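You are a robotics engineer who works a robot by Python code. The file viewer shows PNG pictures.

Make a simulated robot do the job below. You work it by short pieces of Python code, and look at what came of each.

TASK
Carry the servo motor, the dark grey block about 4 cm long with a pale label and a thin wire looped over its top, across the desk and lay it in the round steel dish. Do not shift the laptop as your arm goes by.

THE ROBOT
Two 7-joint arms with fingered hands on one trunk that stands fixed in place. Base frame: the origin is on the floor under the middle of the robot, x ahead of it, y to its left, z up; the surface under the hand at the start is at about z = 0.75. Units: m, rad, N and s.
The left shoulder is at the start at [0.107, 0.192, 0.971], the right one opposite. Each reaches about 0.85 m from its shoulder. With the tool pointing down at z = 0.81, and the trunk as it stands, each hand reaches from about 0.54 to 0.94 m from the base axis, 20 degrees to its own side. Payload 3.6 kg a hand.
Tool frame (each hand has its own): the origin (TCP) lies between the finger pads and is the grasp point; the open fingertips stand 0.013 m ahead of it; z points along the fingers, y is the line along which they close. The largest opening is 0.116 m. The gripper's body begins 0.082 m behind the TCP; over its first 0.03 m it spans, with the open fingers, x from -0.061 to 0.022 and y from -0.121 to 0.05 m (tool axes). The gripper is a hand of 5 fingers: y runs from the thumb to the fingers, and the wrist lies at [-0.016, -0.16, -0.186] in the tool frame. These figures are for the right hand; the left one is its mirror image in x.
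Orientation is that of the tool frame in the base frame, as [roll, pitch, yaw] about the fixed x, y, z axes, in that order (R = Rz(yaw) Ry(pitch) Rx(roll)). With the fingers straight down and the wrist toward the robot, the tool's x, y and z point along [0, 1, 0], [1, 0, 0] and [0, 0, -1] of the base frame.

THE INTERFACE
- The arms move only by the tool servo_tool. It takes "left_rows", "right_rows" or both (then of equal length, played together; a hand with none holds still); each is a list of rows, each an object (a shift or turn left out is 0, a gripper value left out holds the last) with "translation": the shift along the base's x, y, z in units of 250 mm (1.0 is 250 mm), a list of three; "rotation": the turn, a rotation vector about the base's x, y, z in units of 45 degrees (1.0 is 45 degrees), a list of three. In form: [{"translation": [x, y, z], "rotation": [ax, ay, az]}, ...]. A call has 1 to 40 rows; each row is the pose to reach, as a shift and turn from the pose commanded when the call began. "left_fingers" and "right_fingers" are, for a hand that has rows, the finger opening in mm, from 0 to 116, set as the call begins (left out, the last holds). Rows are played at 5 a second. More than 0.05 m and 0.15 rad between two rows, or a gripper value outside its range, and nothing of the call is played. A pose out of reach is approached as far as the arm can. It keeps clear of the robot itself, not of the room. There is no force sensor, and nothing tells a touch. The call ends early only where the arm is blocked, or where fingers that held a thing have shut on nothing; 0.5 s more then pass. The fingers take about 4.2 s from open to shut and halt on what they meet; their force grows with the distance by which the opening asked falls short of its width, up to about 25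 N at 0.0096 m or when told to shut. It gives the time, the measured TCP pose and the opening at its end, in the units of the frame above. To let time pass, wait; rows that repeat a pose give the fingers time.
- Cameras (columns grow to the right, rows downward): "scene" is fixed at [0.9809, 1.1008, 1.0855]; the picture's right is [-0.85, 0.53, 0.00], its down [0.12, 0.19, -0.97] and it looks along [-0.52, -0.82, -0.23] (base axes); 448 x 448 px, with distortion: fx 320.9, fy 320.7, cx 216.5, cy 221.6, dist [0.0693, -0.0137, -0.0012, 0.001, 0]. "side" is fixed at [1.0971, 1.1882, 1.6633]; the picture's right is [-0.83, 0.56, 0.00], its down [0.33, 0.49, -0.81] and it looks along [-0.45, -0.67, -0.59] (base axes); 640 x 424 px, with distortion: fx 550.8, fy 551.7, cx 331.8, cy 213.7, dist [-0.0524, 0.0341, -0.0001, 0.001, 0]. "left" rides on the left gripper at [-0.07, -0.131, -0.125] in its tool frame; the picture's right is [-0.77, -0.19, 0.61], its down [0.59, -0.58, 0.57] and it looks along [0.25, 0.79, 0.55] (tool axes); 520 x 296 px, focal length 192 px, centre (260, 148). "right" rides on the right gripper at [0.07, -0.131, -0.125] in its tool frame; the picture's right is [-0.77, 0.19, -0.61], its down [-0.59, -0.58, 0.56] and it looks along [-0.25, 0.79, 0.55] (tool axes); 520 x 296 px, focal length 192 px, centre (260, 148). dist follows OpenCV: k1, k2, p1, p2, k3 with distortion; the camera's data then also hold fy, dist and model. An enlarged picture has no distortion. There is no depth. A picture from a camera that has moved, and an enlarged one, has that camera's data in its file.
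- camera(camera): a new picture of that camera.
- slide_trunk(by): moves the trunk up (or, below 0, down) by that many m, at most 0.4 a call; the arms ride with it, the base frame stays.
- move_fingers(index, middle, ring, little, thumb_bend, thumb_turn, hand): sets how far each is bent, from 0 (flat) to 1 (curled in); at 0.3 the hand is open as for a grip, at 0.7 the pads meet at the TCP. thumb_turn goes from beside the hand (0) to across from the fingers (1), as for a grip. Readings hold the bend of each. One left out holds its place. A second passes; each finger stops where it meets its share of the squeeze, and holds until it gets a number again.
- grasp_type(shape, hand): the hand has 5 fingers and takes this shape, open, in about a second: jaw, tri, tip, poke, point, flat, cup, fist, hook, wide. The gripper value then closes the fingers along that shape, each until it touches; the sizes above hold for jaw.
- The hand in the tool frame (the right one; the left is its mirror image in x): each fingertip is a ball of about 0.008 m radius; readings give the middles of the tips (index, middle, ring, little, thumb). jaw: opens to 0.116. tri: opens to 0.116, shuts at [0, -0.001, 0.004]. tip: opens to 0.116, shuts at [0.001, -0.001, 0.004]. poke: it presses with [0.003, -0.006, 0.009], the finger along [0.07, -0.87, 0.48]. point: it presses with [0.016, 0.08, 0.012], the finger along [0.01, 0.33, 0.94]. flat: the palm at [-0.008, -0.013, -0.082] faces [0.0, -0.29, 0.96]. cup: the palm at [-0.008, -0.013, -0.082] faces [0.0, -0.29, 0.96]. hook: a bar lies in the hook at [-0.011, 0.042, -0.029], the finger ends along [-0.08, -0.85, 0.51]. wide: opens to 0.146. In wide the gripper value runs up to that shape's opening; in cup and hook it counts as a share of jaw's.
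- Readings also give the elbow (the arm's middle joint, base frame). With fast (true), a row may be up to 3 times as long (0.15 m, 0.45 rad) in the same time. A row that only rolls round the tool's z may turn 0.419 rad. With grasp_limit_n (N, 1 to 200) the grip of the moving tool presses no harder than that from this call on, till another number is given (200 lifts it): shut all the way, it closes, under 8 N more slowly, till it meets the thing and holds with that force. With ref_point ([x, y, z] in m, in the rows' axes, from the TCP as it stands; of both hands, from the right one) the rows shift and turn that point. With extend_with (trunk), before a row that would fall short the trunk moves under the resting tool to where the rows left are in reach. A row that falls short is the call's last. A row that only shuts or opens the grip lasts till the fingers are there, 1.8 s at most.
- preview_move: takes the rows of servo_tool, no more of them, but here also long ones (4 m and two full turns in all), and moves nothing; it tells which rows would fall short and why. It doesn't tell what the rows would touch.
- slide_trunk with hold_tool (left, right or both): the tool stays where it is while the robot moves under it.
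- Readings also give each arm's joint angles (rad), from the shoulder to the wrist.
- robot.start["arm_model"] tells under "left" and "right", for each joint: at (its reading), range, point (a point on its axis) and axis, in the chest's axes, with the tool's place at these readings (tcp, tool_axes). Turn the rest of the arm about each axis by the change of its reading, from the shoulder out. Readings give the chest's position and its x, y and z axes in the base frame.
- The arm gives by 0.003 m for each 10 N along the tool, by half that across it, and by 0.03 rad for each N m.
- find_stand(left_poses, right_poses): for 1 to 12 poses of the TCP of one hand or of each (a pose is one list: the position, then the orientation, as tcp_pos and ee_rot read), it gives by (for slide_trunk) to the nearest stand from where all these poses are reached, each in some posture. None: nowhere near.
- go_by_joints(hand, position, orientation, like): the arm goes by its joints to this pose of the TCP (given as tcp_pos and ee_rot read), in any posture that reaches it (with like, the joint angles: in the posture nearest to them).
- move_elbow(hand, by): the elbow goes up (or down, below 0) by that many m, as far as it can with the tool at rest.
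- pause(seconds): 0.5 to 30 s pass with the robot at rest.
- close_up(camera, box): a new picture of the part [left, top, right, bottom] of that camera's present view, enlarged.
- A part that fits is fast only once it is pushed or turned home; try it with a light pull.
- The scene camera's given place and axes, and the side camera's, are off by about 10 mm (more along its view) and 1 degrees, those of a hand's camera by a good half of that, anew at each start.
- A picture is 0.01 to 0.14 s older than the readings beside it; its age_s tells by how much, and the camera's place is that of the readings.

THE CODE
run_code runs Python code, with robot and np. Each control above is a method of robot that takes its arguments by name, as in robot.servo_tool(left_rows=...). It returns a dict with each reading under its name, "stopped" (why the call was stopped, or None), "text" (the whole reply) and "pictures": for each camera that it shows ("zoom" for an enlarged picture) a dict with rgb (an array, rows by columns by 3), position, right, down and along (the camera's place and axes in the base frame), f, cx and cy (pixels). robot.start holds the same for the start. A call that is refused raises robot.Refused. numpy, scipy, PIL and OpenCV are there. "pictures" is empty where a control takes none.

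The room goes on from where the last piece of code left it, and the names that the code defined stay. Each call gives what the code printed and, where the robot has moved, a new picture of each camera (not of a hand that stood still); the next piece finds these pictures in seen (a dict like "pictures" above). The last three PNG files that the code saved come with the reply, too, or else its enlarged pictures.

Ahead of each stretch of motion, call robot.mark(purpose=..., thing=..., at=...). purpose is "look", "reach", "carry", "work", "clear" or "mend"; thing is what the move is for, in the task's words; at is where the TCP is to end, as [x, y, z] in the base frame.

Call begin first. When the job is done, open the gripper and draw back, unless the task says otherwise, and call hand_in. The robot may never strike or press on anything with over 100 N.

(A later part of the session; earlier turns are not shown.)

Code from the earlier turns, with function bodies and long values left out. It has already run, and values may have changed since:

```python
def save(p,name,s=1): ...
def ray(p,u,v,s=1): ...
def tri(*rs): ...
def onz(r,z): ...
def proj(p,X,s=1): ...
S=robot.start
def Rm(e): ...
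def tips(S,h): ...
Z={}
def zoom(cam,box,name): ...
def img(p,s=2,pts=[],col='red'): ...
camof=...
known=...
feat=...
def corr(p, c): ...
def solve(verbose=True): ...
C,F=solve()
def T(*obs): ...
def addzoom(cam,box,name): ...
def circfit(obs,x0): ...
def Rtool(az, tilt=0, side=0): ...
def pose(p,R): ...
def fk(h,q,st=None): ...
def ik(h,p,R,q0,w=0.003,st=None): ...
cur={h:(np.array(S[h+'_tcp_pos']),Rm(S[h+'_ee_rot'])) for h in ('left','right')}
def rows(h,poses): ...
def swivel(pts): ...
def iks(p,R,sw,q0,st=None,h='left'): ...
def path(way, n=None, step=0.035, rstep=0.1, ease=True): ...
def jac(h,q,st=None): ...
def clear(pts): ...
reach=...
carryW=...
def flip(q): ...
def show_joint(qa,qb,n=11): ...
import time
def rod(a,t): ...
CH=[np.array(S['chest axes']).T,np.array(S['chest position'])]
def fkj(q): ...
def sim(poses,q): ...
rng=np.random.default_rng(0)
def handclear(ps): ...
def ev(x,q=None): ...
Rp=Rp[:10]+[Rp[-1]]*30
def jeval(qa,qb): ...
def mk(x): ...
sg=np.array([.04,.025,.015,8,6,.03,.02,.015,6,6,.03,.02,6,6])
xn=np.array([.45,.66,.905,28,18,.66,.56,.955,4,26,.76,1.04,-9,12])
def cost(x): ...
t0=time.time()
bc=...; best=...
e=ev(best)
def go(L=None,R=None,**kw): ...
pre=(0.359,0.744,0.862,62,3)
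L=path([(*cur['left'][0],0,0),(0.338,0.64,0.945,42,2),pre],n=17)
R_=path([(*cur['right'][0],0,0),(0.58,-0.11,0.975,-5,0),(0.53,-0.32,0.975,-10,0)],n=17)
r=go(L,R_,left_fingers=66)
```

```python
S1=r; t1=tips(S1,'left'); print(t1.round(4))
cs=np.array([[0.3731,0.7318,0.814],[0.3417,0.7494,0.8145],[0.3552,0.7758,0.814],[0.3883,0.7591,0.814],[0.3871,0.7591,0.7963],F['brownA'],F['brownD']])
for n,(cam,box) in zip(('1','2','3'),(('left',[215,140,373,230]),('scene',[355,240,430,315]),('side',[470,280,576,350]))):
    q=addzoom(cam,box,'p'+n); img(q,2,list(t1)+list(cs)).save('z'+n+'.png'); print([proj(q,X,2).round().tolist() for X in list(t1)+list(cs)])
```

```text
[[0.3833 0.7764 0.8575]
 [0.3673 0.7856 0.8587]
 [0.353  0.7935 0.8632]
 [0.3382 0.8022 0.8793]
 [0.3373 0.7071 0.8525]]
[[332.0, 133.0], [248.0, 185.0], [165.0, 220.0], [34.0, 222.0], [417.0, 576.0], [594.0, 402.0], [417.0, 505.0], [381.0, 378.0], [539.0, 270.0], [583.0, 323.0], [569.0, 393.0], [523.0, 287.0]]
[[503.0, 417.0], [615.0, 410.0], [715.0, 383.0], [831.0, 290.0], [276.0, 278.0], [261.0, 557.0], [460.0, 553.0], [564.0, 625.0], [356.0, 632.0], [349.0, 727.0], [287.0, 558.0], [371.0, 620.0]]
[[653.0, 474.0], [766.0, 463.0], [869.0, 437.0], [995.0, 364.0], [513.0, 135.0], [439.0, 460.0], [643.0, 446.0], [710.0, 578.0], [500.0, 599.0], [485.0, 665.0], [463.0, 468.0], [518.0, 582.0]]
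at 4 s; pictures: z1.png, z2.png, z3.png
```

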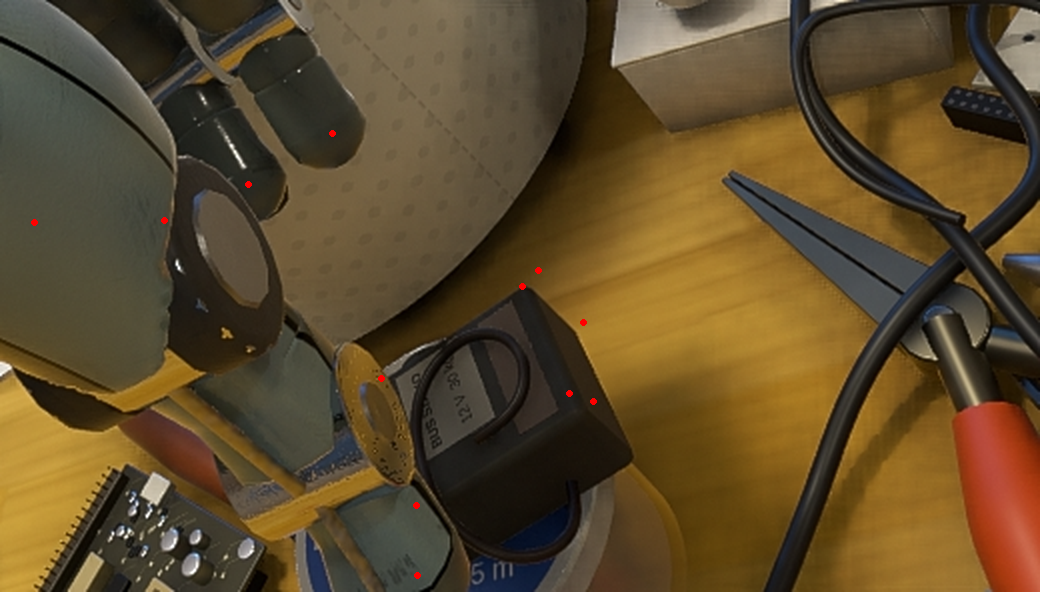

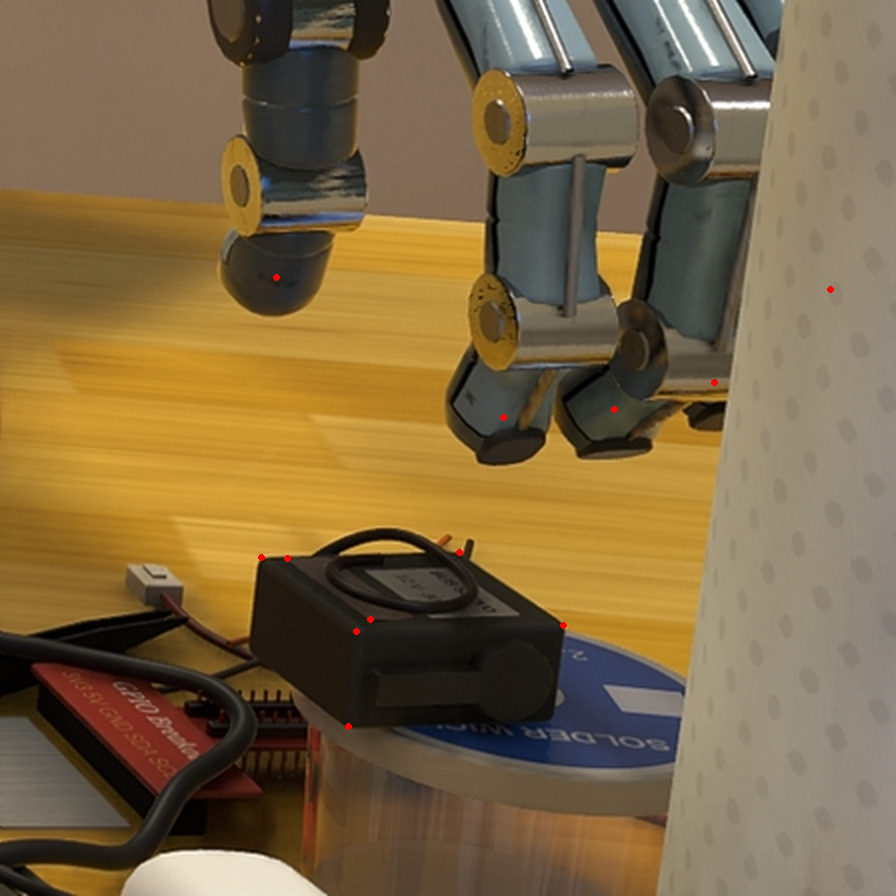

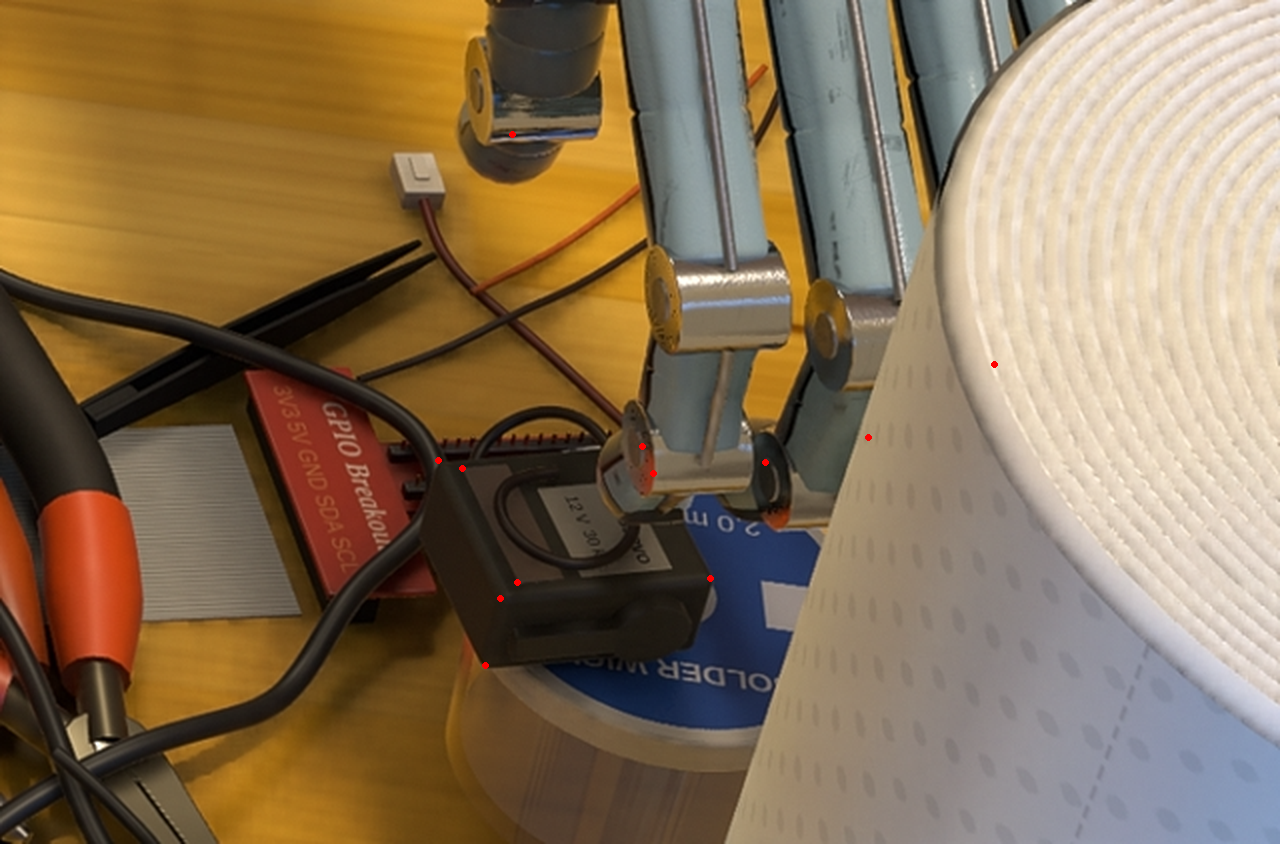

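```python
known+= [(t1[0],[('p1',324,127),('p2',498,405),('p3',651,469)]),(t1[1],[('p1',246,180),('p2',609,400)]),(t1[4],[('p2',274,266),('p3',510,133)])]
feat['brownD'].append(('p1',508,296)); feat['brownA'].append(('p1',557,409))
feat['boxc']=[('sRoll',496,592),('lRoll',817,388),('p1',612,66),('zl',390,197)]
feat['boxb']=[('p1',671,131),('zl',497,224)]
feat['plier']=[('p1',728,176),('zl',558,199)]
C,F=solve()
Q={k:corr(Z[k],C[camof[k]]) for k in camof}
cs=np.array([T(('zs',440,343),('zc',260,322))[0],T(('zs',641,326),('zc',462,316))[0],T(('zs',710,458),('zc',565,388))[0],T(('zs',502,480),('zc',355,395))[0]])
print(cs,cs.mean(0)); d=(cs[2]+cs[3]-cs[0]-cs[1]); print(np.degrees(np.arctan2(d[1],d[0])),np.linalg.norm(d)/2); d=(cs[1]+cs[2]-cs[0]-cs[3]); print(np.degrees(np.arctan2(d[1],d[0])),np.linalg.norm(d)/2)
print('Dbot',T(('zs',487,547),('zc',347,490)),'horn',T(('zs',657,513),('zc',520,450)),'lid',T(('zs',762,462),('zc',607,448)))
```

```text
22.893019867988222
side [-0.0073 -0.0076  0.0003 -0.004  -0.0012  0.0004]
scene [ 0.0188 -0.0116 -0.0077 -0.0112 -0.0001 -0.0182]
left [ 0.0048  0.     -0.0092 -0.0041 -0.0027 -0.0008]
right [ 0.0005 -0.0081 -0.004   0.002  -0.0016 -0.0117]
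d1 [0.9287 0.1625 0.767 ]
d2 [0.8862 0.2051 0.767 ]
d3 [0.903  0.2225 0.7669]
d4 [0.9454 0.1801 0.767 ]
pen [0.9326 0.0895 0.7529]
corner [ 0.8834 -0.3825  0.7499]
lapTn [0.3908 0.395  0.9157]
lapTf [0.6876 0.4374 0.916 ]
lapBf [0.7074 0.3036 0.7662]
usb [0.4559 0.4895 0.7541]
A [0.3719 0.7321 0.8124]
brownD [0.382  0.7588 0.8133]
brownA [0.3697 0.7355 0.8132]
red [0.366  0.7143 0.7569]
rib [0.3666 0.7097 0.749 ]
blue1 [0.8152 0.3488 0.7502]
blue2 [0.8028 0.3813 0.7501]
boxc [0.4499 0.8123 0.7782]
boxb [0.451  0.8122 0.749 ]
plier [0.4399 0.7792 0.7612]
[('tip', 'lC', array([-18.1, -18.2])), ('tip', 'cL', array([ 0.8, -4.6])), ('tip', 'p2', array([-0.2,  4.3])), ('tip', 'p1', array([-4.9,  1.8])), ('tip', 'p2', array([-2. ,  5.8])), ('brownD', 'p1', array([4.6, 1.2])), ('red', 'zc', array([-7.7, -0.5]))]
[[0.3711 0.7315 0.812 ]
 [0.3395 0.7491 0.8128]
 [0.353  0.7756 0.8123]
 [0.3862 0.7588 0.8121]] [0.36245 0.75375 0.8123 ]
62.00495469619171 0.03046539019937211
152.0377677956257 0.03668582832648047
Dbot (array([0.385 , 0.7588, 0.7943]), [0.0005, 0.0005]) horn (array([0.3615, 0.7739, 0.8022]), [0.0001, 0.0001]) lid (array([0.3309, 0.7727, 0.7948]), [0.0002, 0.0002])
at 4 s; pictures: none, as the robot has not moved
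```

```python
gp=(0.3645,0.7557,0.8118,62,1.5)
L=path([pre,(0.3635,0.754,0.838,62,2),gp],n=7)
r=go(L); t2=tips(r,'left'); print(t2.round(4))
for n,(cam,box) in zip(('1','2','3'),(('left',[200,120,358,210]),('scene',[355,255,430,330]),('side',[470,285,576,355]))):
    q=addzoom(cam,box,'g'+n); img(q,2).save('z'+n+'.png')
```

```text
clock: 5.7
left_tcp_pos: [0.3624, 0.7536, 0.8106]
left_ee_rot: [3.114, -0.004, 2.653]
left_gripper_width: 0.0666
left_shape: jaw
left_bend: [0.47, 0.47, 0.47, 0.47, 0.47, 0.99]
left_fingertips: [[-0.0082, 0.0406, 0.0049], [0.0103, 0.0414, 0.0037], [0.0266, 0.0419, -0.0008], [0.0437, 0.0436, -0.0168], [0.0001, -0.0423, 0.0053]]
left_joint angles: [-0.405, 1.185, 1.051, 1.628, 0.787, -1.225, 0.714]
left_elbow: [0.0275, 0.4886, 0.909]
right_tcp_pos: [0.5296, -0.3206, 0.9751]
right_ee_rot: [-3.141, -0.005, 1.401]
right_gripper_width: 0.1161
right_shape: jaw
right_bend: [0.3, 0.3, 0.3, 0.3, 0.3, 0.98]
right_fingertips: [[0.0094, 0.0658, 0.0047], [-0.0094, 0.0658, 0.0045], [-0.0282, 0.0662, -0.0001], [-0.0436, 0.066, -0.0196], [-0.0001, -0.0669, 0.0043]]
right_joint angles: [2.169, 2.011, -1.335, 2.246, -1.703, 1.295, -2.187]
right_elbow: [0.1516, -0.4817, 1.0806]
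left joints allow a turn about the tool's z of: [1.047, -1.571]
trunk travel left (down, up): [-0.165, 0.597]
chest position: [0.0959, -0.0003, 0.9721]
chest axes: [[0.948, -0.0001, -0.3183], [0.0, 1.0, -0.0001], [0.3183, 0.0001, 0.948]]
[[0.3887 0.7857 0.8068]
 [0.3728 0.7951 0.8081]
 [0.3586 0.803  0.8127]
 [0.3441 0.8122 0.8288]
 [0.3425 0.7165 0.8041]]
at 6 s; pictures: scene, left, side, z1.png, z2.png, z3.png
```

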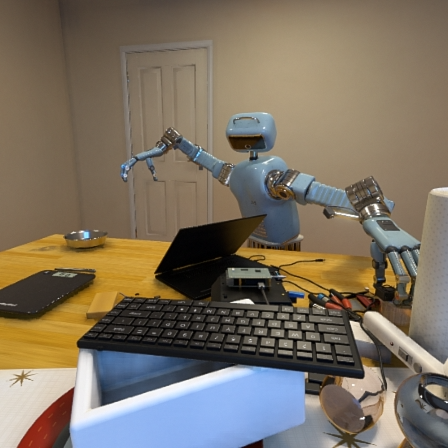

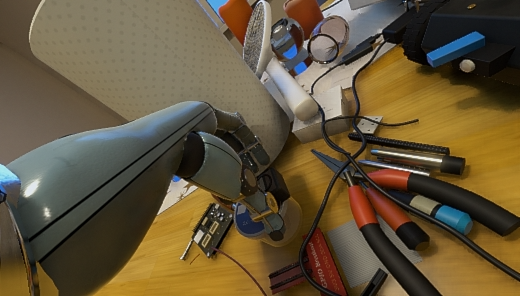

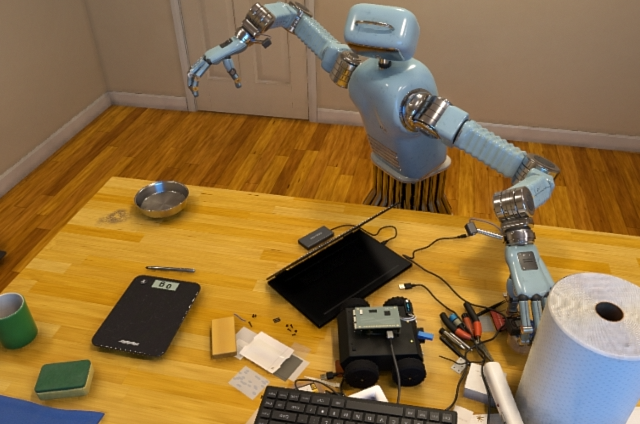

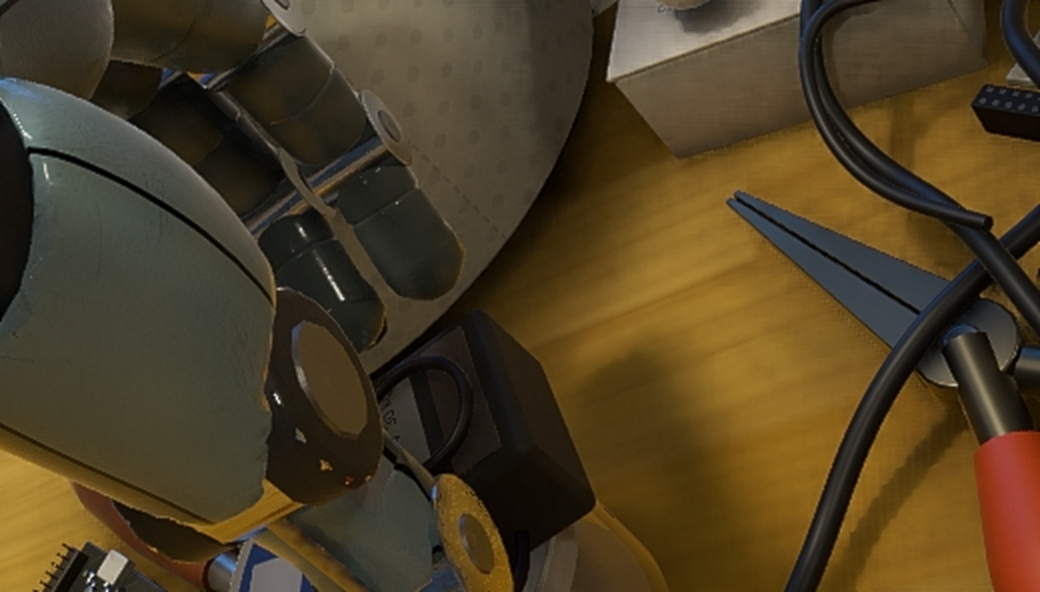

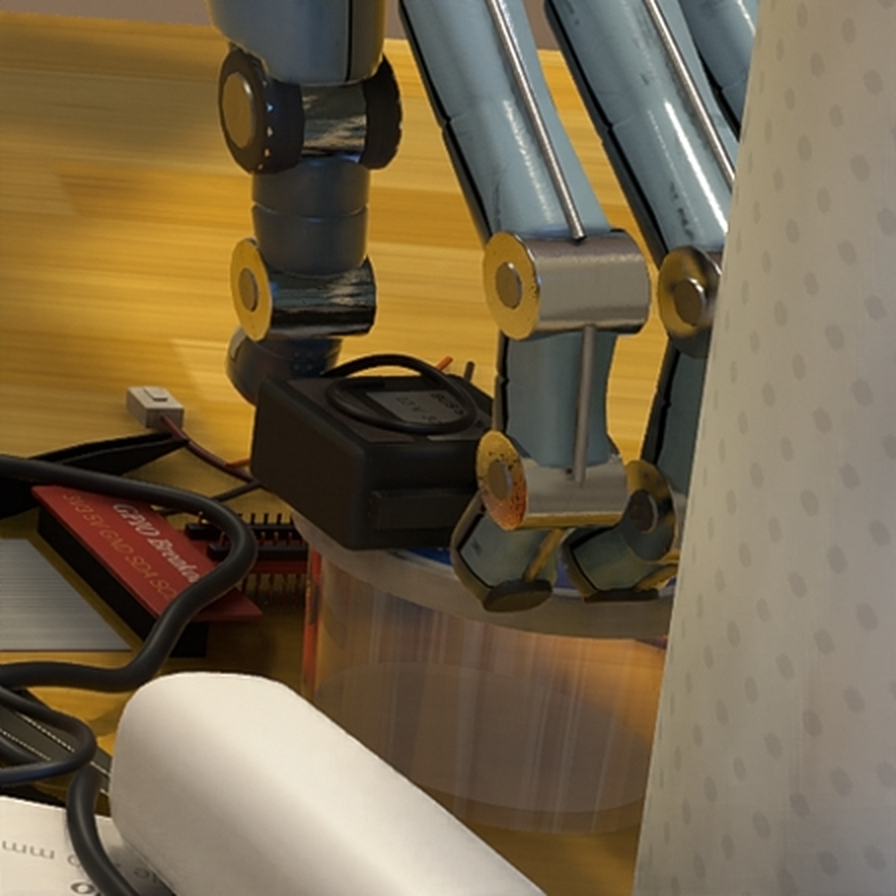

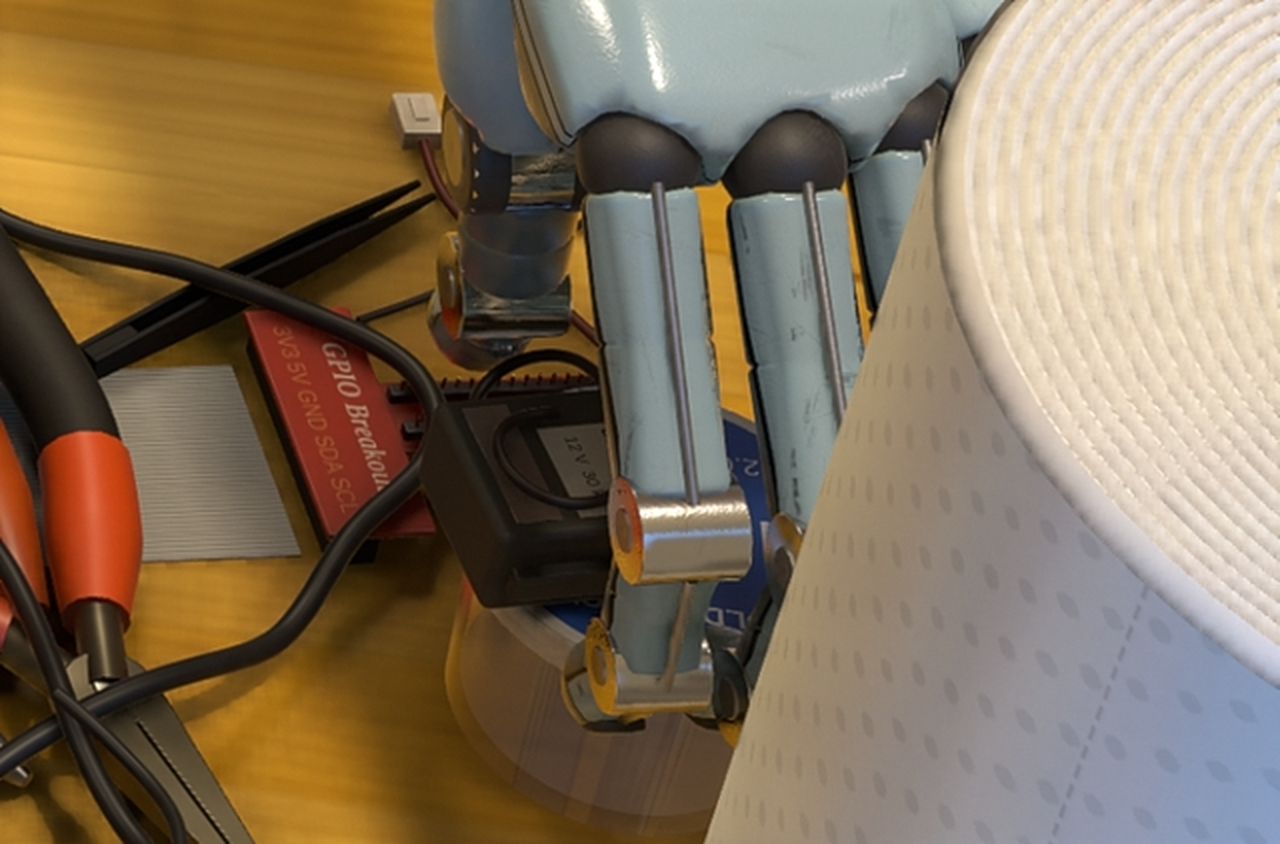

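```python
gp=(0.3650,0.7569,0.8115,62,0)
pp=(np.array(gp[:3]),Rtool(62,0))
r=go([pp]*7,left_fingers=0,grasp_limit_n=14); print(tips(r,'left').round(4)); Sg=r
for n,(cam,box) in zip(('1','2','3'),(('left',[200,120,358,210]),('scene',[355,255,430,330]),('side',[470,285,576,355]))):
    q=addzoom(cam,box,'h'+n); img(q,2).save('z'+n+'.png')
```

```text
clock: 7.6
left_tcp_pos: [0.3647, 0.7555, 0.8111]
left_ee_rot: [3.141, 0.004, 2.655]
left_gripper_width: 0.0332
left_shape: jaw
left_bend: [0.56, 0.56, 0.6, 0.6, 0.59, 1.0]
left_fingertips: [[-0.0088, 0.0274, 0.0049], [0.0098, 0.0292, 0.0039], [0.027, 0.0235, -0.0001], [0.044, 0.0258, -0.0165], [0.0001, -0.023, 0.0041]]
left_joint angles: [-0.398, 1.204, 1.052, 1.59, 0.822, -1.236, 0.691]
left_elbow: [0.0299, 0.4875, 0.9109]
right_tcp_pos: [0.5296, -0.3205, 0.9751]
right_ee_rot: [-3.141, -0.005, 1.401]
right_gripper_width: 0.1161
right_shape: jaw
right_bend: [0.3, 0.3, 0.3, 0.3, 0.3, 0.98]
right_fingertips: [[0.0094, 0.0658, 0.0047], [-0.0094, 0.0658, 0.0045], [-0.0282, 0.0662, -0.0001], [-0.0436, 0.066, -0.0196], [-0.0001, -0.0669, 0.0043]]
right_joint angles: [2.169, 2.011, -1.335, 2.246, -1.703, 1.293, -2.187]
right_elbow: [0.1516, -0.4817, 1.0806]
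left joints allow a turn about the tool's z of: [1.047, -1.396]
trunk travel left (down, up): [-0.165, 0.597]
chest position: [0.0959, -0.0002, 0.9721]
chest axes: [[0.948, -0.0001, -0.3184], [0.0, 1.0, -0.0002], [0.3184, 0.0002, 0.948]]
[[0.3853 0.7756 0.8063]
 [0.3697 0.7859 0.8072]
 [0.3518 0.7889 0.8111]
 [0.3378 0.7989 0.8274]
 [0.3539 0.7352 0.807 ]]
at 8 s; pictures: scene, left, side, z1.png, z2.png, z3.png
```

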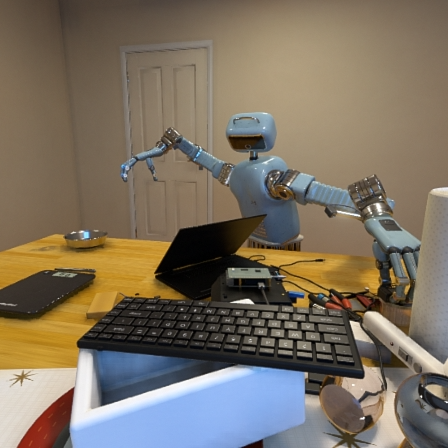

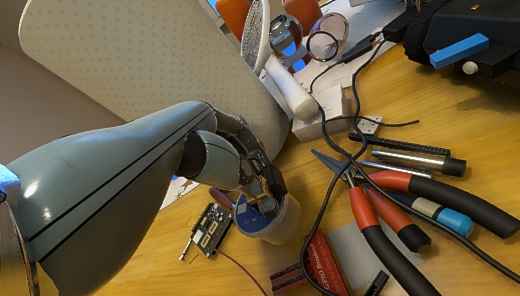

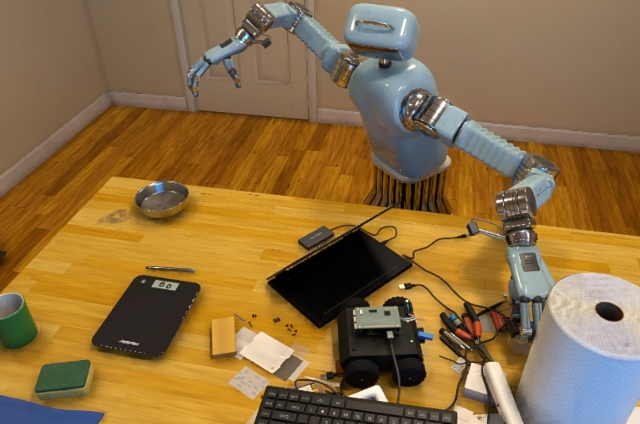

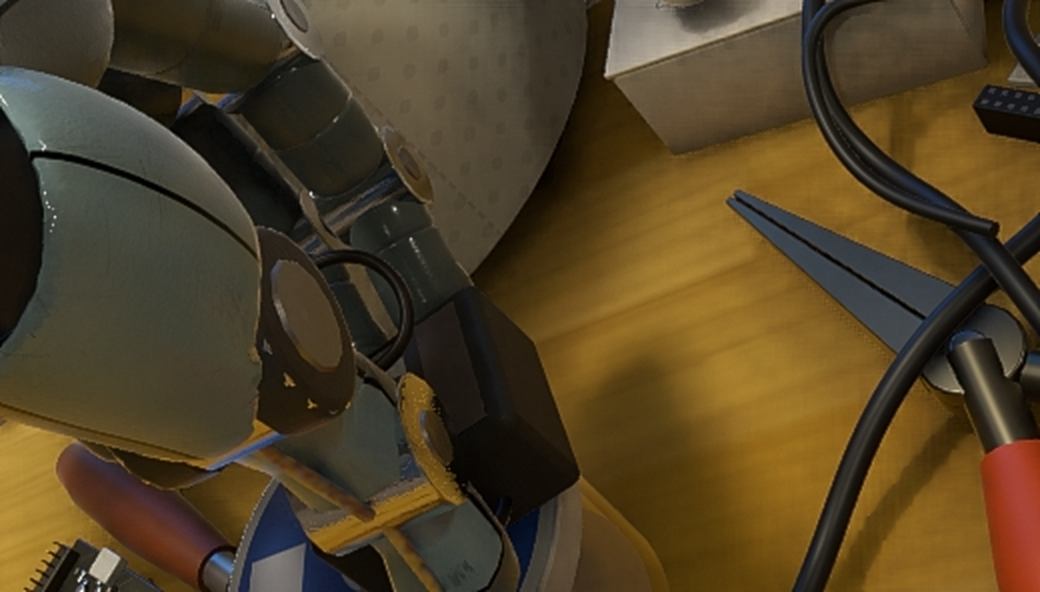

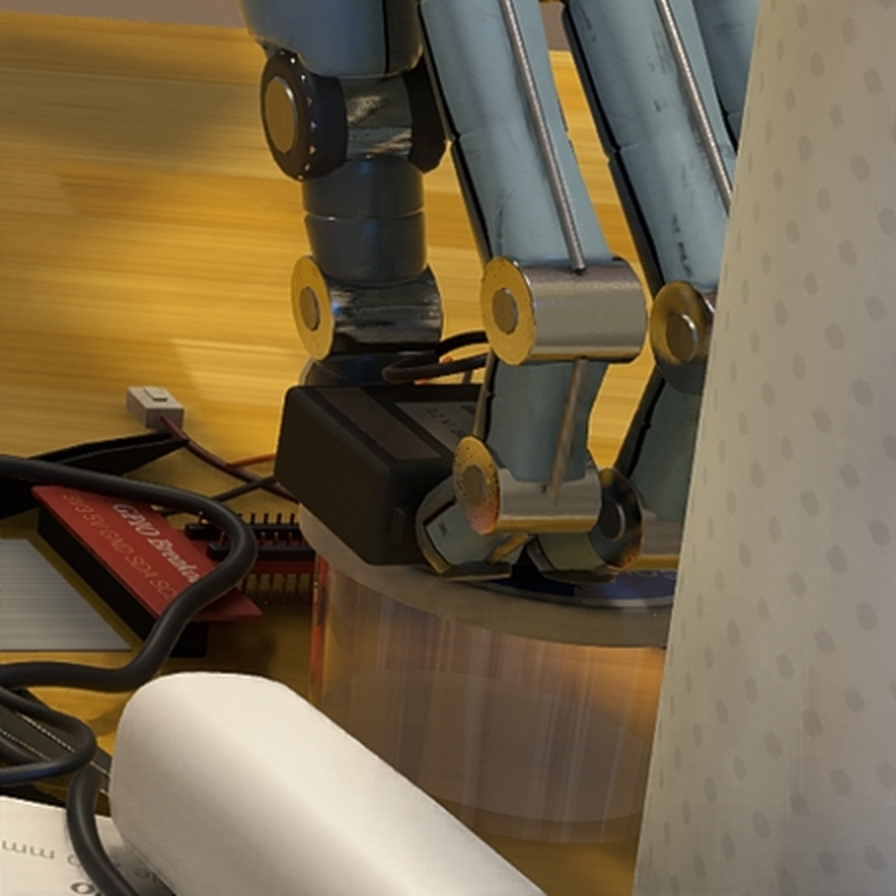

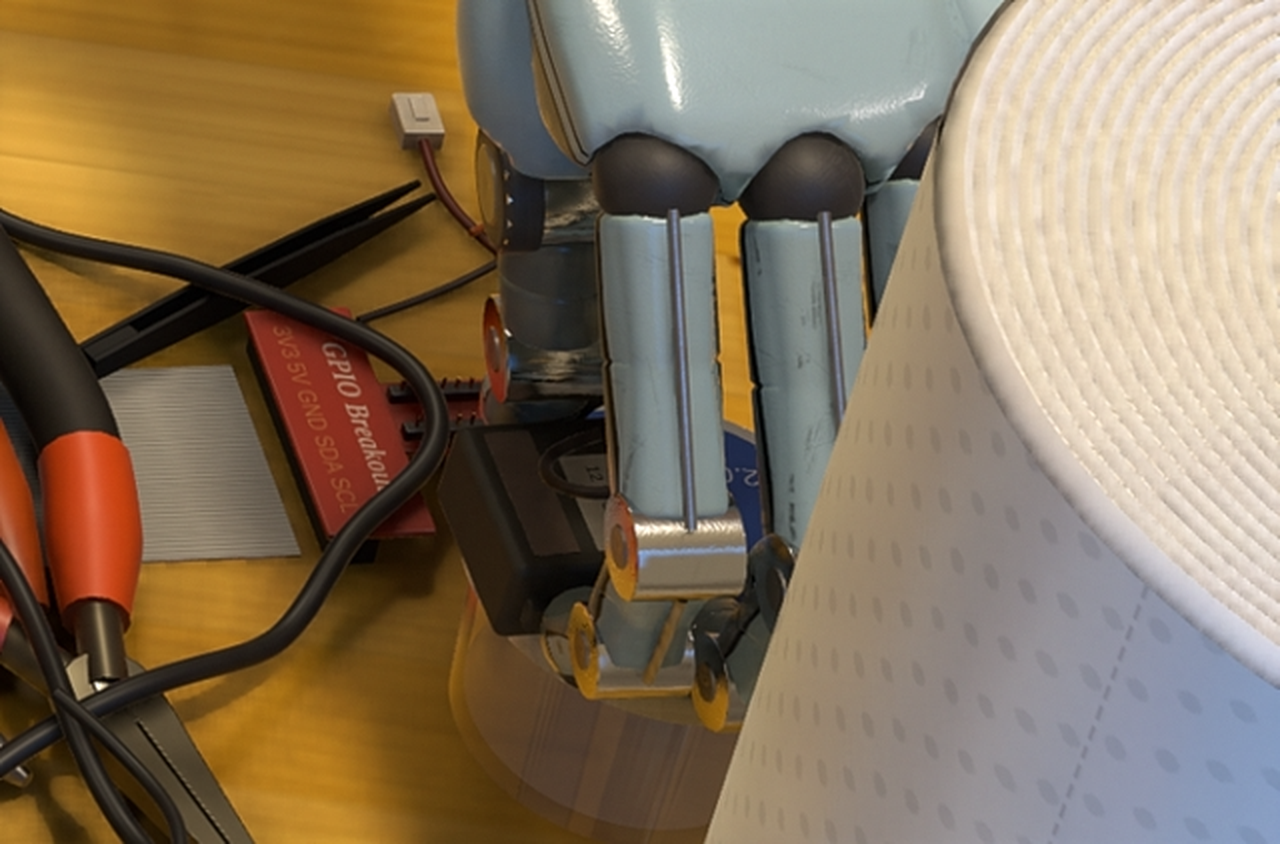

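```python
robot.mark(purpose='carry',thing='servo motor',at=[0.797,-0.134,0.779])
lift=(0.368,0.748,0.858,59,4)
L=path([gp,(0.365,0.756,0.83,62,0.5),lift],n=5,ease=False)
r=go(L); print(tips(r,'left').round(4)); Sl=r
for n,(cam,box) in zip(('1','2','3'),(('left',[200,130,358,220]),('scene',[350,240,425,315]),('side',[470,275,576,345]))):
    q=addzoom(cam,box,'i'+n); img(q,2).save('z'+n+'.png')
```

```text
clock: 9.3
left_tcp_pos: [0.3667, 0.7451, 0.8591]
left_ee_rot: [3.072, -0.002, 2.599]
left_gripper_width: 0.0332
left_shape: jaw
left_bend: [0.56, 0.56, 0.61, 0.61, 0.6, 1.0]
left_fingertips: [[-0.0092, 0.027, 0.0051], [0.0093, 0.0285, 0.0047], [0.0272, 0.0215, -0.0005], [0.0443, 0.024, -0.0162], [0.0005, -0.0209, 0.0036]]
left_joint angles: [-0.433, 1.208, 1.164, 1.663, 0.84, -1.264, 0.648]
left_elbow: [0.0244, 0.4869, 0.9215]
right_tcp_pos: [0.5296, -0.3204, 0.9755]
right_ee_rot: [-3.141, -0.005, 1.401]
right_gripper_width: 0.1161
right_shape: jaw
right_bend: [0.3, 0.3, 0.3, 0.3, 0.3, 0.98]
right_fingertips: [[0.0094, 0.0658, 0.0047], [-0.0094, 0.0658, 0.0045], [-0.0282, 0.0662, -0.0001], [-0.0436, 0.066, -0.0196], [-0.0001, -0.0669, 0.0043]]
right_joint angles: [2.166, 2.011, -1.34, 2.246, -1.707, 1.29, -2.185]
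right_elbow: [0.1509, -0.4847, 1.082]
left joints allow a turn about the tool's z of: [1.047, -1.047]
trunk travel left (down, up): [-0.165, 0.597]
chest position: [0.095, 0.0006, 0.9749]
chest axes: [[0.9487, -0.0001, -0.3162], [0.0, 1.0, -0.0002], [0.3162, 0.0002, 0.9487]]
[[0.3887 0.7637 0.8559]
 [0.3736 0.7745 0.8564]
 [0.3545 0.7775 0.8611]
 [0.3406 0.7875 0.877 ]
 [0.3556 0.7277 0.8541]]
at 9 s; pictures: scene, left, side, z1.png, z2.png, z3.png
```

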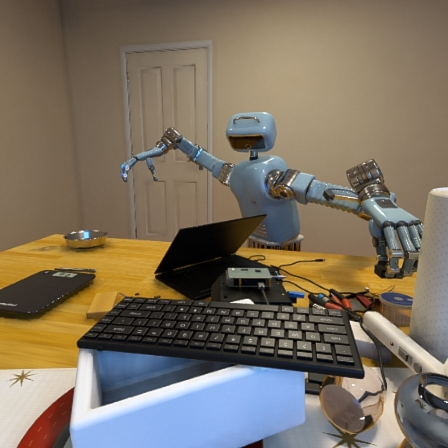

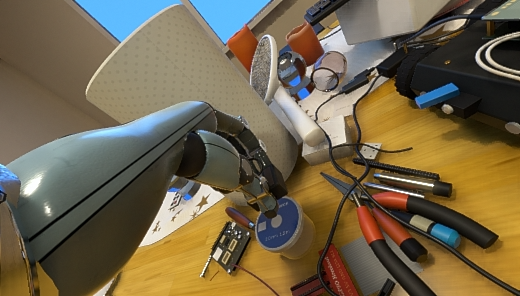

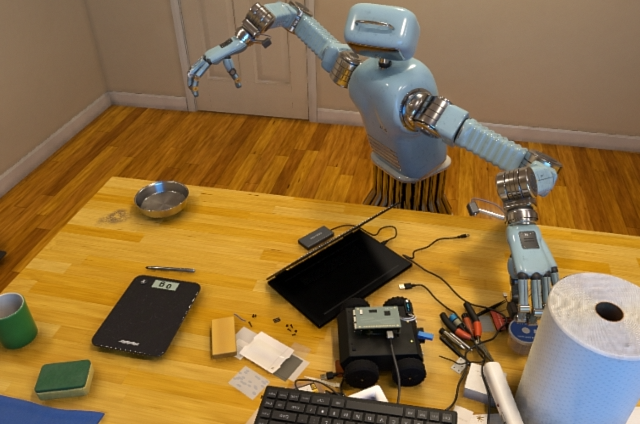

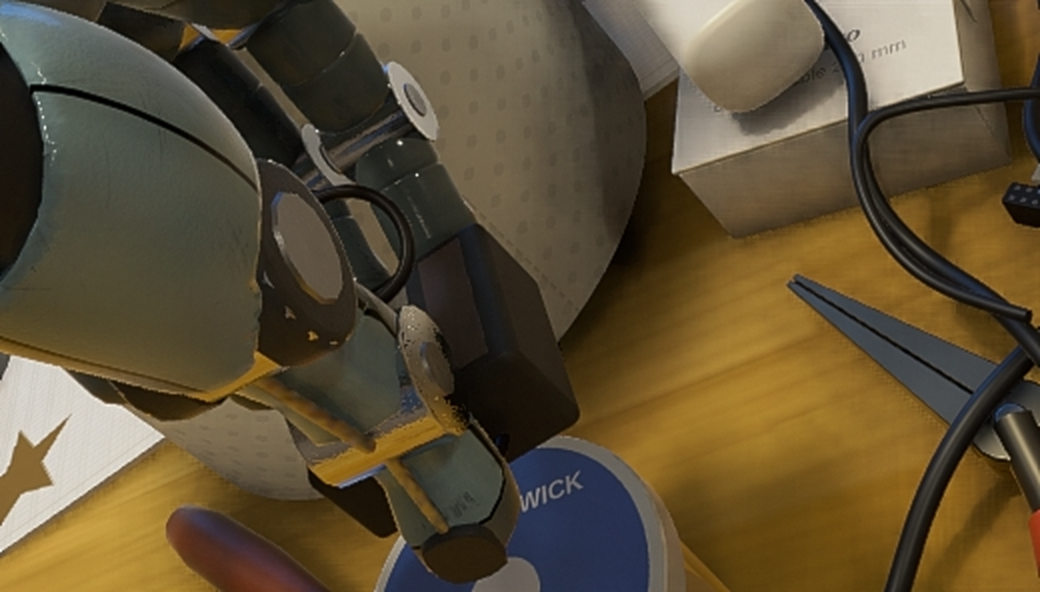

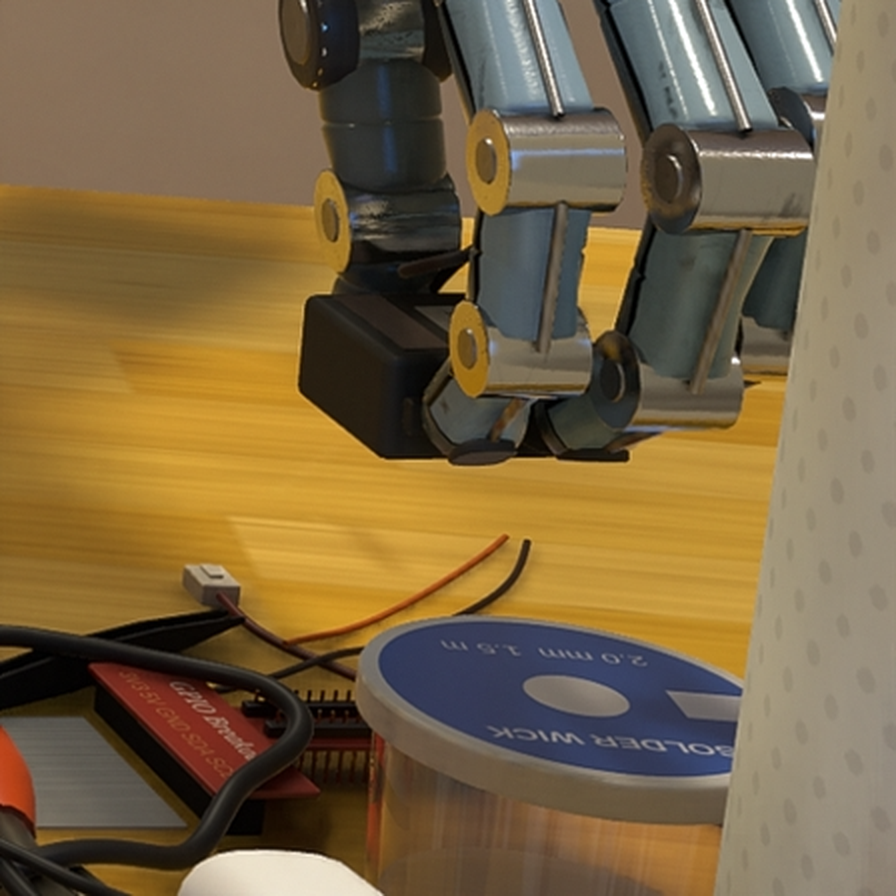

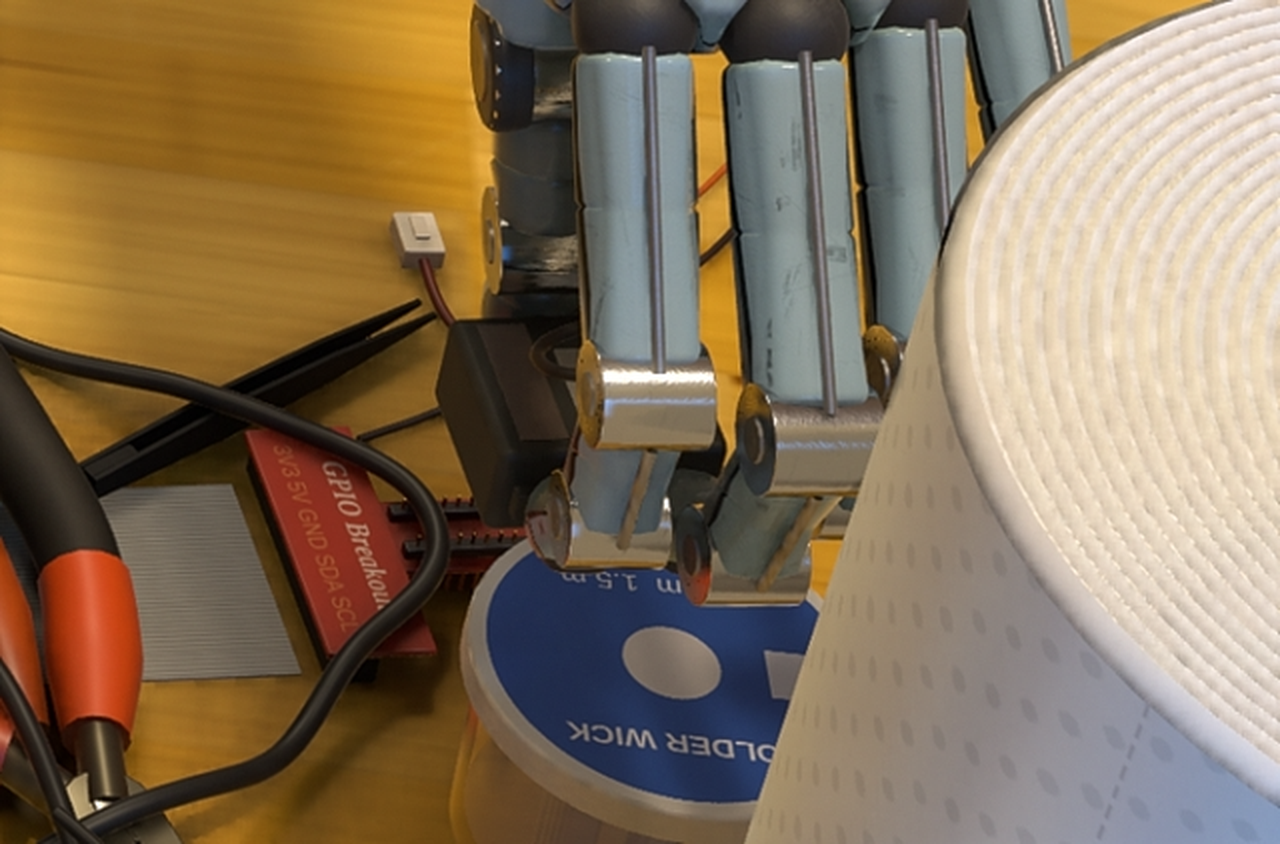

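```python
CH[0]=np.array(Sl['chest axes']).T; CH[1]=np.array(Sl['chest position'])
W=[lift,(0.43,0.652,0.908,32,26),(0.664,0.566,0.965,-5,28),(0.785,0.36,1.078,-10,9),(0.78,0.10,1.02,-18,3),(0.795,-0.11,0.88,-25,1),(0.798,-0.134,0.825,-26,0)]
ps=path(W,step=0.03,rstep=0.09); print(len(ps))
qq=sim(ps,Sl['left_joint angles'])
for i,((p,R),q) in enumerate(zip(ps,qq)):
    pts=fkj(q)[3]; print(i,p.round(3),q.round(2),pts[3].round(3),round(swivel(pts)),round(clear(pts),3))
print(handclear(ps))
pv=ps[:28]+ps[29::2][:10]+[ps[-1],(np.array([0.798,-0.134,0.778]),Rtool(-26,0))]
print(robot.preview_move(left_rows=rows('left',pv))['text'])
```

```text
48
0 [0.37  0.743 0.86 ] [-0.43  1.19  1.16  1.69  0.83 -1.24  0.64] [0.021 0.489 0.917] -25 0.27
1 [0.374 0.734 0.865] [-0.44  1.16  1.17  1.75  0.82 -1.21  0.63] [0.014 0.485 0.911] -26 0.264
2 [0.38  0.72  0.872] [-0.44  1.11  1.19  1.82  0.81 -1.16  0.61] [0.005 0.48  0.901] -27 0.256
3 [0.387 0.707 0.879] [-0.44  1.07  1.19  1.88  0.8  -1.1   0.58] [-0.003  0.474  0.891] -29 0.249
4 [0.395 0.694 0.885] [-0.43  1.03  1.2   1.94  0.8  -1.04  0.55] [-0.009  0.469  0.882] -30 0.243
5 [0.404 0.68  0.892] [-0.43  1.    1.2   1.97  0.81 -0.97  0.51] [-0.014  0.464  0.874] -30 0.236
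6 [0.415 0.666 0.9  ] [-0.42  0.98  1.19  1.99  0.85 -0.91  0.47] [-0.016  0.462  0.869] -31 0.23
7 [0.43  0.652 0.908] [-0.42  0.99  1.19  1.99  0.92 -0.85  0.4 ] [-0.013  0.464  0.872] -30 0.225
8 [0.45  0.64  0.916] [-0.42  1.04  1.18  1.95  1.02 -0.8   0.33] [-0.005  0.471  0.882] -29 0.222
9 [0.473 0.63  0.922] [-0.41  1.1   1.15  1.89  1.14 -0.74  0.24] [0.007 0.479 0.893] -27 0.22
10 [0.499 0.621 0.928] [-0.39  1.17  1.11  1.81  1.27 -0.7   0.12] [0.025 0.487 0.905] -26 0.22
11 [0.527 0.613 0.933] [-0.33  1.24  1.04  1.71  1.41 -0.66 -0.01] [0.047 0.495 0.915] -24 0.222
12 [0.555 0.606 0.938] [-0.25  1.31  0.96  1.61  1.55 -0.65 -0.16] [0.073 0.5   0.924] -24 0.226
13 [0.583 0.599 0.943] [-0.14  1.38  0.85  1.5   1.69 -0.65 -0.3 ] [0.1   0.504 0.932] -23 0.229
14 [0.61  0.591 0.949] [ 0.01  1.44  0.72  1.39  1.8  -0.67 -0.42] [0.129 0.505 0.941] -23 0.227
15 [0.637 0.581 0.955] [ 0.18  1.49  0.55  1.3   1.9  -0.69 -0.52] [0.157 0.503 0.95 ] -22 0.22
16 [0.661 0.568 0.964] [ 0.36  1.52  0.37  1.23  1.94 -0.7  -0.55] [0.181 0.5   0.96 ] -21 0.21
17 [0.682 0.551 0.975] [ 0.53  1.56  0.2   1.2   1.94 -0.7  -0.52] [0.2   0.496 0.972] -20 0.201
18 [0.7   0.533 0.989] [ 0.74  1.57  0.02  1.17  1.89 -0.73 -0.46] [0.221 0.49  0.984] -20 0.193
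19 [0.717 0.514 1.004] [ 0.97  1.56 -0.15  1.14  1.8  -0.8  -0.39] [0.244 0.482 0.993] -22 0.179
20 [0.732 0.494 1.018] [ 1.18  1.51 -0.27  1.1   1.69 -0.89 -0.33] [0.269 0.471 1.002] -26 0.164
21 [0.747 0.473 1.033] [ 1.37  1.45 -0.36  1.04  1.59 -0.98 -0.28] [0.295 0.457 1.012] -30 0.149
22 [0.759 0.451 1.047] [ 1.53  1.39 -0.44  0.98  1.5  -1.07 -0.25] [0.319 0.439 1.025] -34 0.138
23 [0.77  0.427 1.06 ] [ 1.67  1.32 -0.5   0.9   1.43 -1.15 -0.23] [0.34 0.42 1.04] -36 0.136
24 [0.779 0.402 1.071] [ 1.79  1.25 -0.55  0.84  1.37 -1.21 -0.21] [0.357 0.4   1.055] -38 0.143
25 [0.784 0.374 1.077] [ 1.86  1.2  -0.59  0.81  1.33 -1.25 -0.18] [0.369 0.384 1.065] -38 0.15
26 [0.785 0.345 1.078] [ 1.87  1.17 -0.61  0.87  1.31 -1.27 -0.11] [0.374 0.378 1.065] -36 0.15
27 [0.785 0.316 1.075] [ 1.87  1.15 -0.63  0.93  1.3  -1.29 -0.04] [0.378 0.373 1.064] -35 0.149
28 [0.784 0.287 1.071] [ 1.87  1.13 -0.64  0.99  1.28 -1.3   0.03] [0.383 0.368 1.061] -33 0.148
29 [0.783 0.258 1.066] [ 1.86  1.1  -0.66  1.04  1.27 -1.31  0.09] [0.388 0.362 1.059] -31 0.146
30 [0.782 0.23  1.059] [ 1.86  1.08 -0.67  1.09  1.25 -1.32  0.14] [0.394 0.355 1.056] -30 0.145
31 [0.782 0.201 1.052] [ 1.86  1.04 -0.68  1.12  1.23 -1.32  0.2 ] [0.4   0.347 1.053] -29 0.145
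32 [0.781 0.173 1.044] [ 1.87  1.01 -0.7   1.16  1.21 -1.32  0.25] [0.406 0.338 1.051] -27 0.147
33 [0.78  0.145 1.035] [ 1.87  0.97 -0.72  1.18  1.19 -1.32  0.29] [0.412 0.327 1.048] -26 0.149
34 [0.78  0.118 1.026] [ 1.87  0.93 -0.74  1.19  1.17 -1.32  0.33] [0.419 0.316 1.045] -25 0.153
35 [0.78  0.09  1.016] [ 1.87  0.88 -0.76  1.2   1.15 -1.31  0.37] [0.425 0.303 1.042] -24 0.158
36 [0.781 0.063 1.006] [ 1.88  0.83 -0.77  1.2   1.13 -1.3   0.4 ] [0.431 0.289 1.038] -23 0.165
37 [0.782 0.037 0.993] [ 1.88  0.78 -0.79  1.19  1.1  -1.28  0.42] [0.436 0.274 1.034] -22 0.173
38 [0.784 0.011 0.98 ] [ 1.88  0.73 -0.82  1.17  1.08 -1.26  0.45] [0.441 0.258 1.029] -21 0.181
39 [ 0.786 -0.014  0.965] [ 1.88  0.67 -0.84  1.14  1.06 -1.23  0.46] [0.446 0.242 1.024] -21 0.19
40 [ 0.788 -0.038  0.949] [ 1.88  0.62 -0.86  1.11  1.03 -1.2   0.47] [0.449 0.226 1.017] -20 0.2
41 [ 0.79  -0.061  0.931] [ 1.87  0.56 -0.87  1.07  1.01 -1.17  0.48] [0.451 0.209 1.011] -20 0.21
42 [ 0.792 -0.083  0.912] [ 1.87  0.5  -0.89  1.02  0.99 -1.13  0.48] [0.453 0.192 1.003] -19 0.219
43 [ 0.794 -0.102  0.89 ] [ 1.86  0.45 -0.91  0.97  0.97 -1.09  0.48] [0.453 0.175 0.995] -19 0.229
44 [ 0.796 -0.118  0.866] [ 1.84  0.39 -0.93  0.91  0.96 -1.05  0.47] [0.452 0.161 0.985] -19 0.237
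45 [ 0.797 -0.127  0.846] [ 1.83  0.36 -0.94  0.87  0.95 -1.01  0.47] [0.451 0.152 0.976] -19 0.241
46 [ 0.798 -0.132  0.832] [ 1.81  0.34 -0.95  0.85  0.94 -0.99  0.46] [0.45  0.146 0.97 ] -19 0.244
47 [ 0.798 -0.134  0.825] [ 1.81  0.32 -0.95  0.83  0.94 -0.98  0.46] [0.45  0.144 0.968] -19 0.245
(np.float64(0.09914859208419904), np.float64(0.0476175773241929))
every row is in reach
left fingertips at the last pose, as now bent (base frame): [[0.817, -0.155, 0.773], [0.826, -0.138, 0.774], [0.828, -0.12, 0.778], [0.837, -0.106, 0.795], [0.778, -0.125, 0.775]]
at 9 s; pictures: scene, side
```

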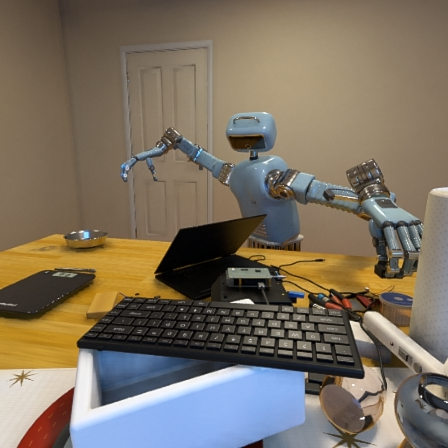

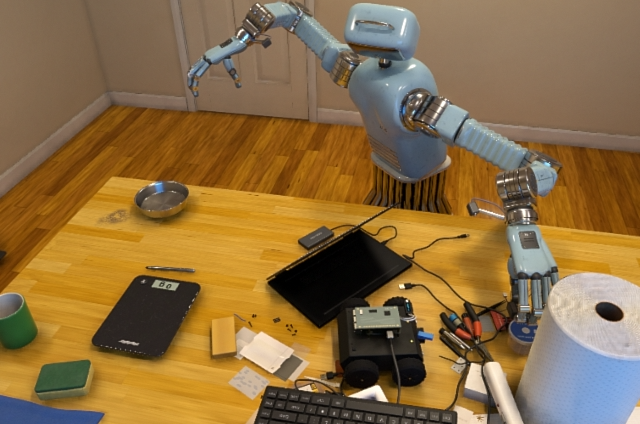

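```python
r=go(ps[:20]); Sm=r
```

```text
clock: 13.8
left_tcp_pos: [0.7145, 0.514, 1.0043]
left_ee_rot: [2.723, 0.0, 1.445]
left_gripper_width: 0.0334
left_shape: jaw
left_bend: [0.56, 0.56, 0.61, 0.61, 0.6, 1.0]
left_fingertips: [[-0.0092, 0.027, 0.0051], [0.0093, 0.0285, 0.0047], [0.0272, 0.0215, -0.0005], [0.0443, 0.024, -0.0162], [0.0005, -0.0209, 0.0036]]
left_joint angles: [0.963, 1.58, -0.14, 1.15, 1.822, -0.801, -0.387]
left_elbow: [0.2416, 0.4839, 0.9956]
right_tcp_pos: [0.5298, -0.3203, 0.9752]
right_ee_rot: [-3.141, -0.005, 1.401]
right_gripper_width: 0.1161
right_shape: jaw
right_bend: [0.3, 0.3, 0.3, 0.3, 0.3, 0.98]
right_fingertips: [[0.0094, 0.0658, 0.0047], [-0.0094, 0.0658, 0.0045], [-0.0282, 0.0662, -0.0001], [-0.0436, 0.066, -0.0196], [-0.0001, -0.0669, 0.0043]]
right_joint angles: [2.175, 2.011, -1.328, 2.244, -1.698, 1.302, -2.19]
right_elbow: [0.1552, -0.4827, 1.0792]
left joints allow a turn about the tool's z of: [0.349, 0.0]
trunk travel left (down, up): [-0.165, 0.597]
chest position: [0.097, 0.0003, 0.9701]
chest axes: [[0.947, -0.0002, -0.3213], [0.0001, 1.0, -0.0003], [0.3213, 0.0002, 0.947]]
at 14 s; pictures: scene, left, side
```

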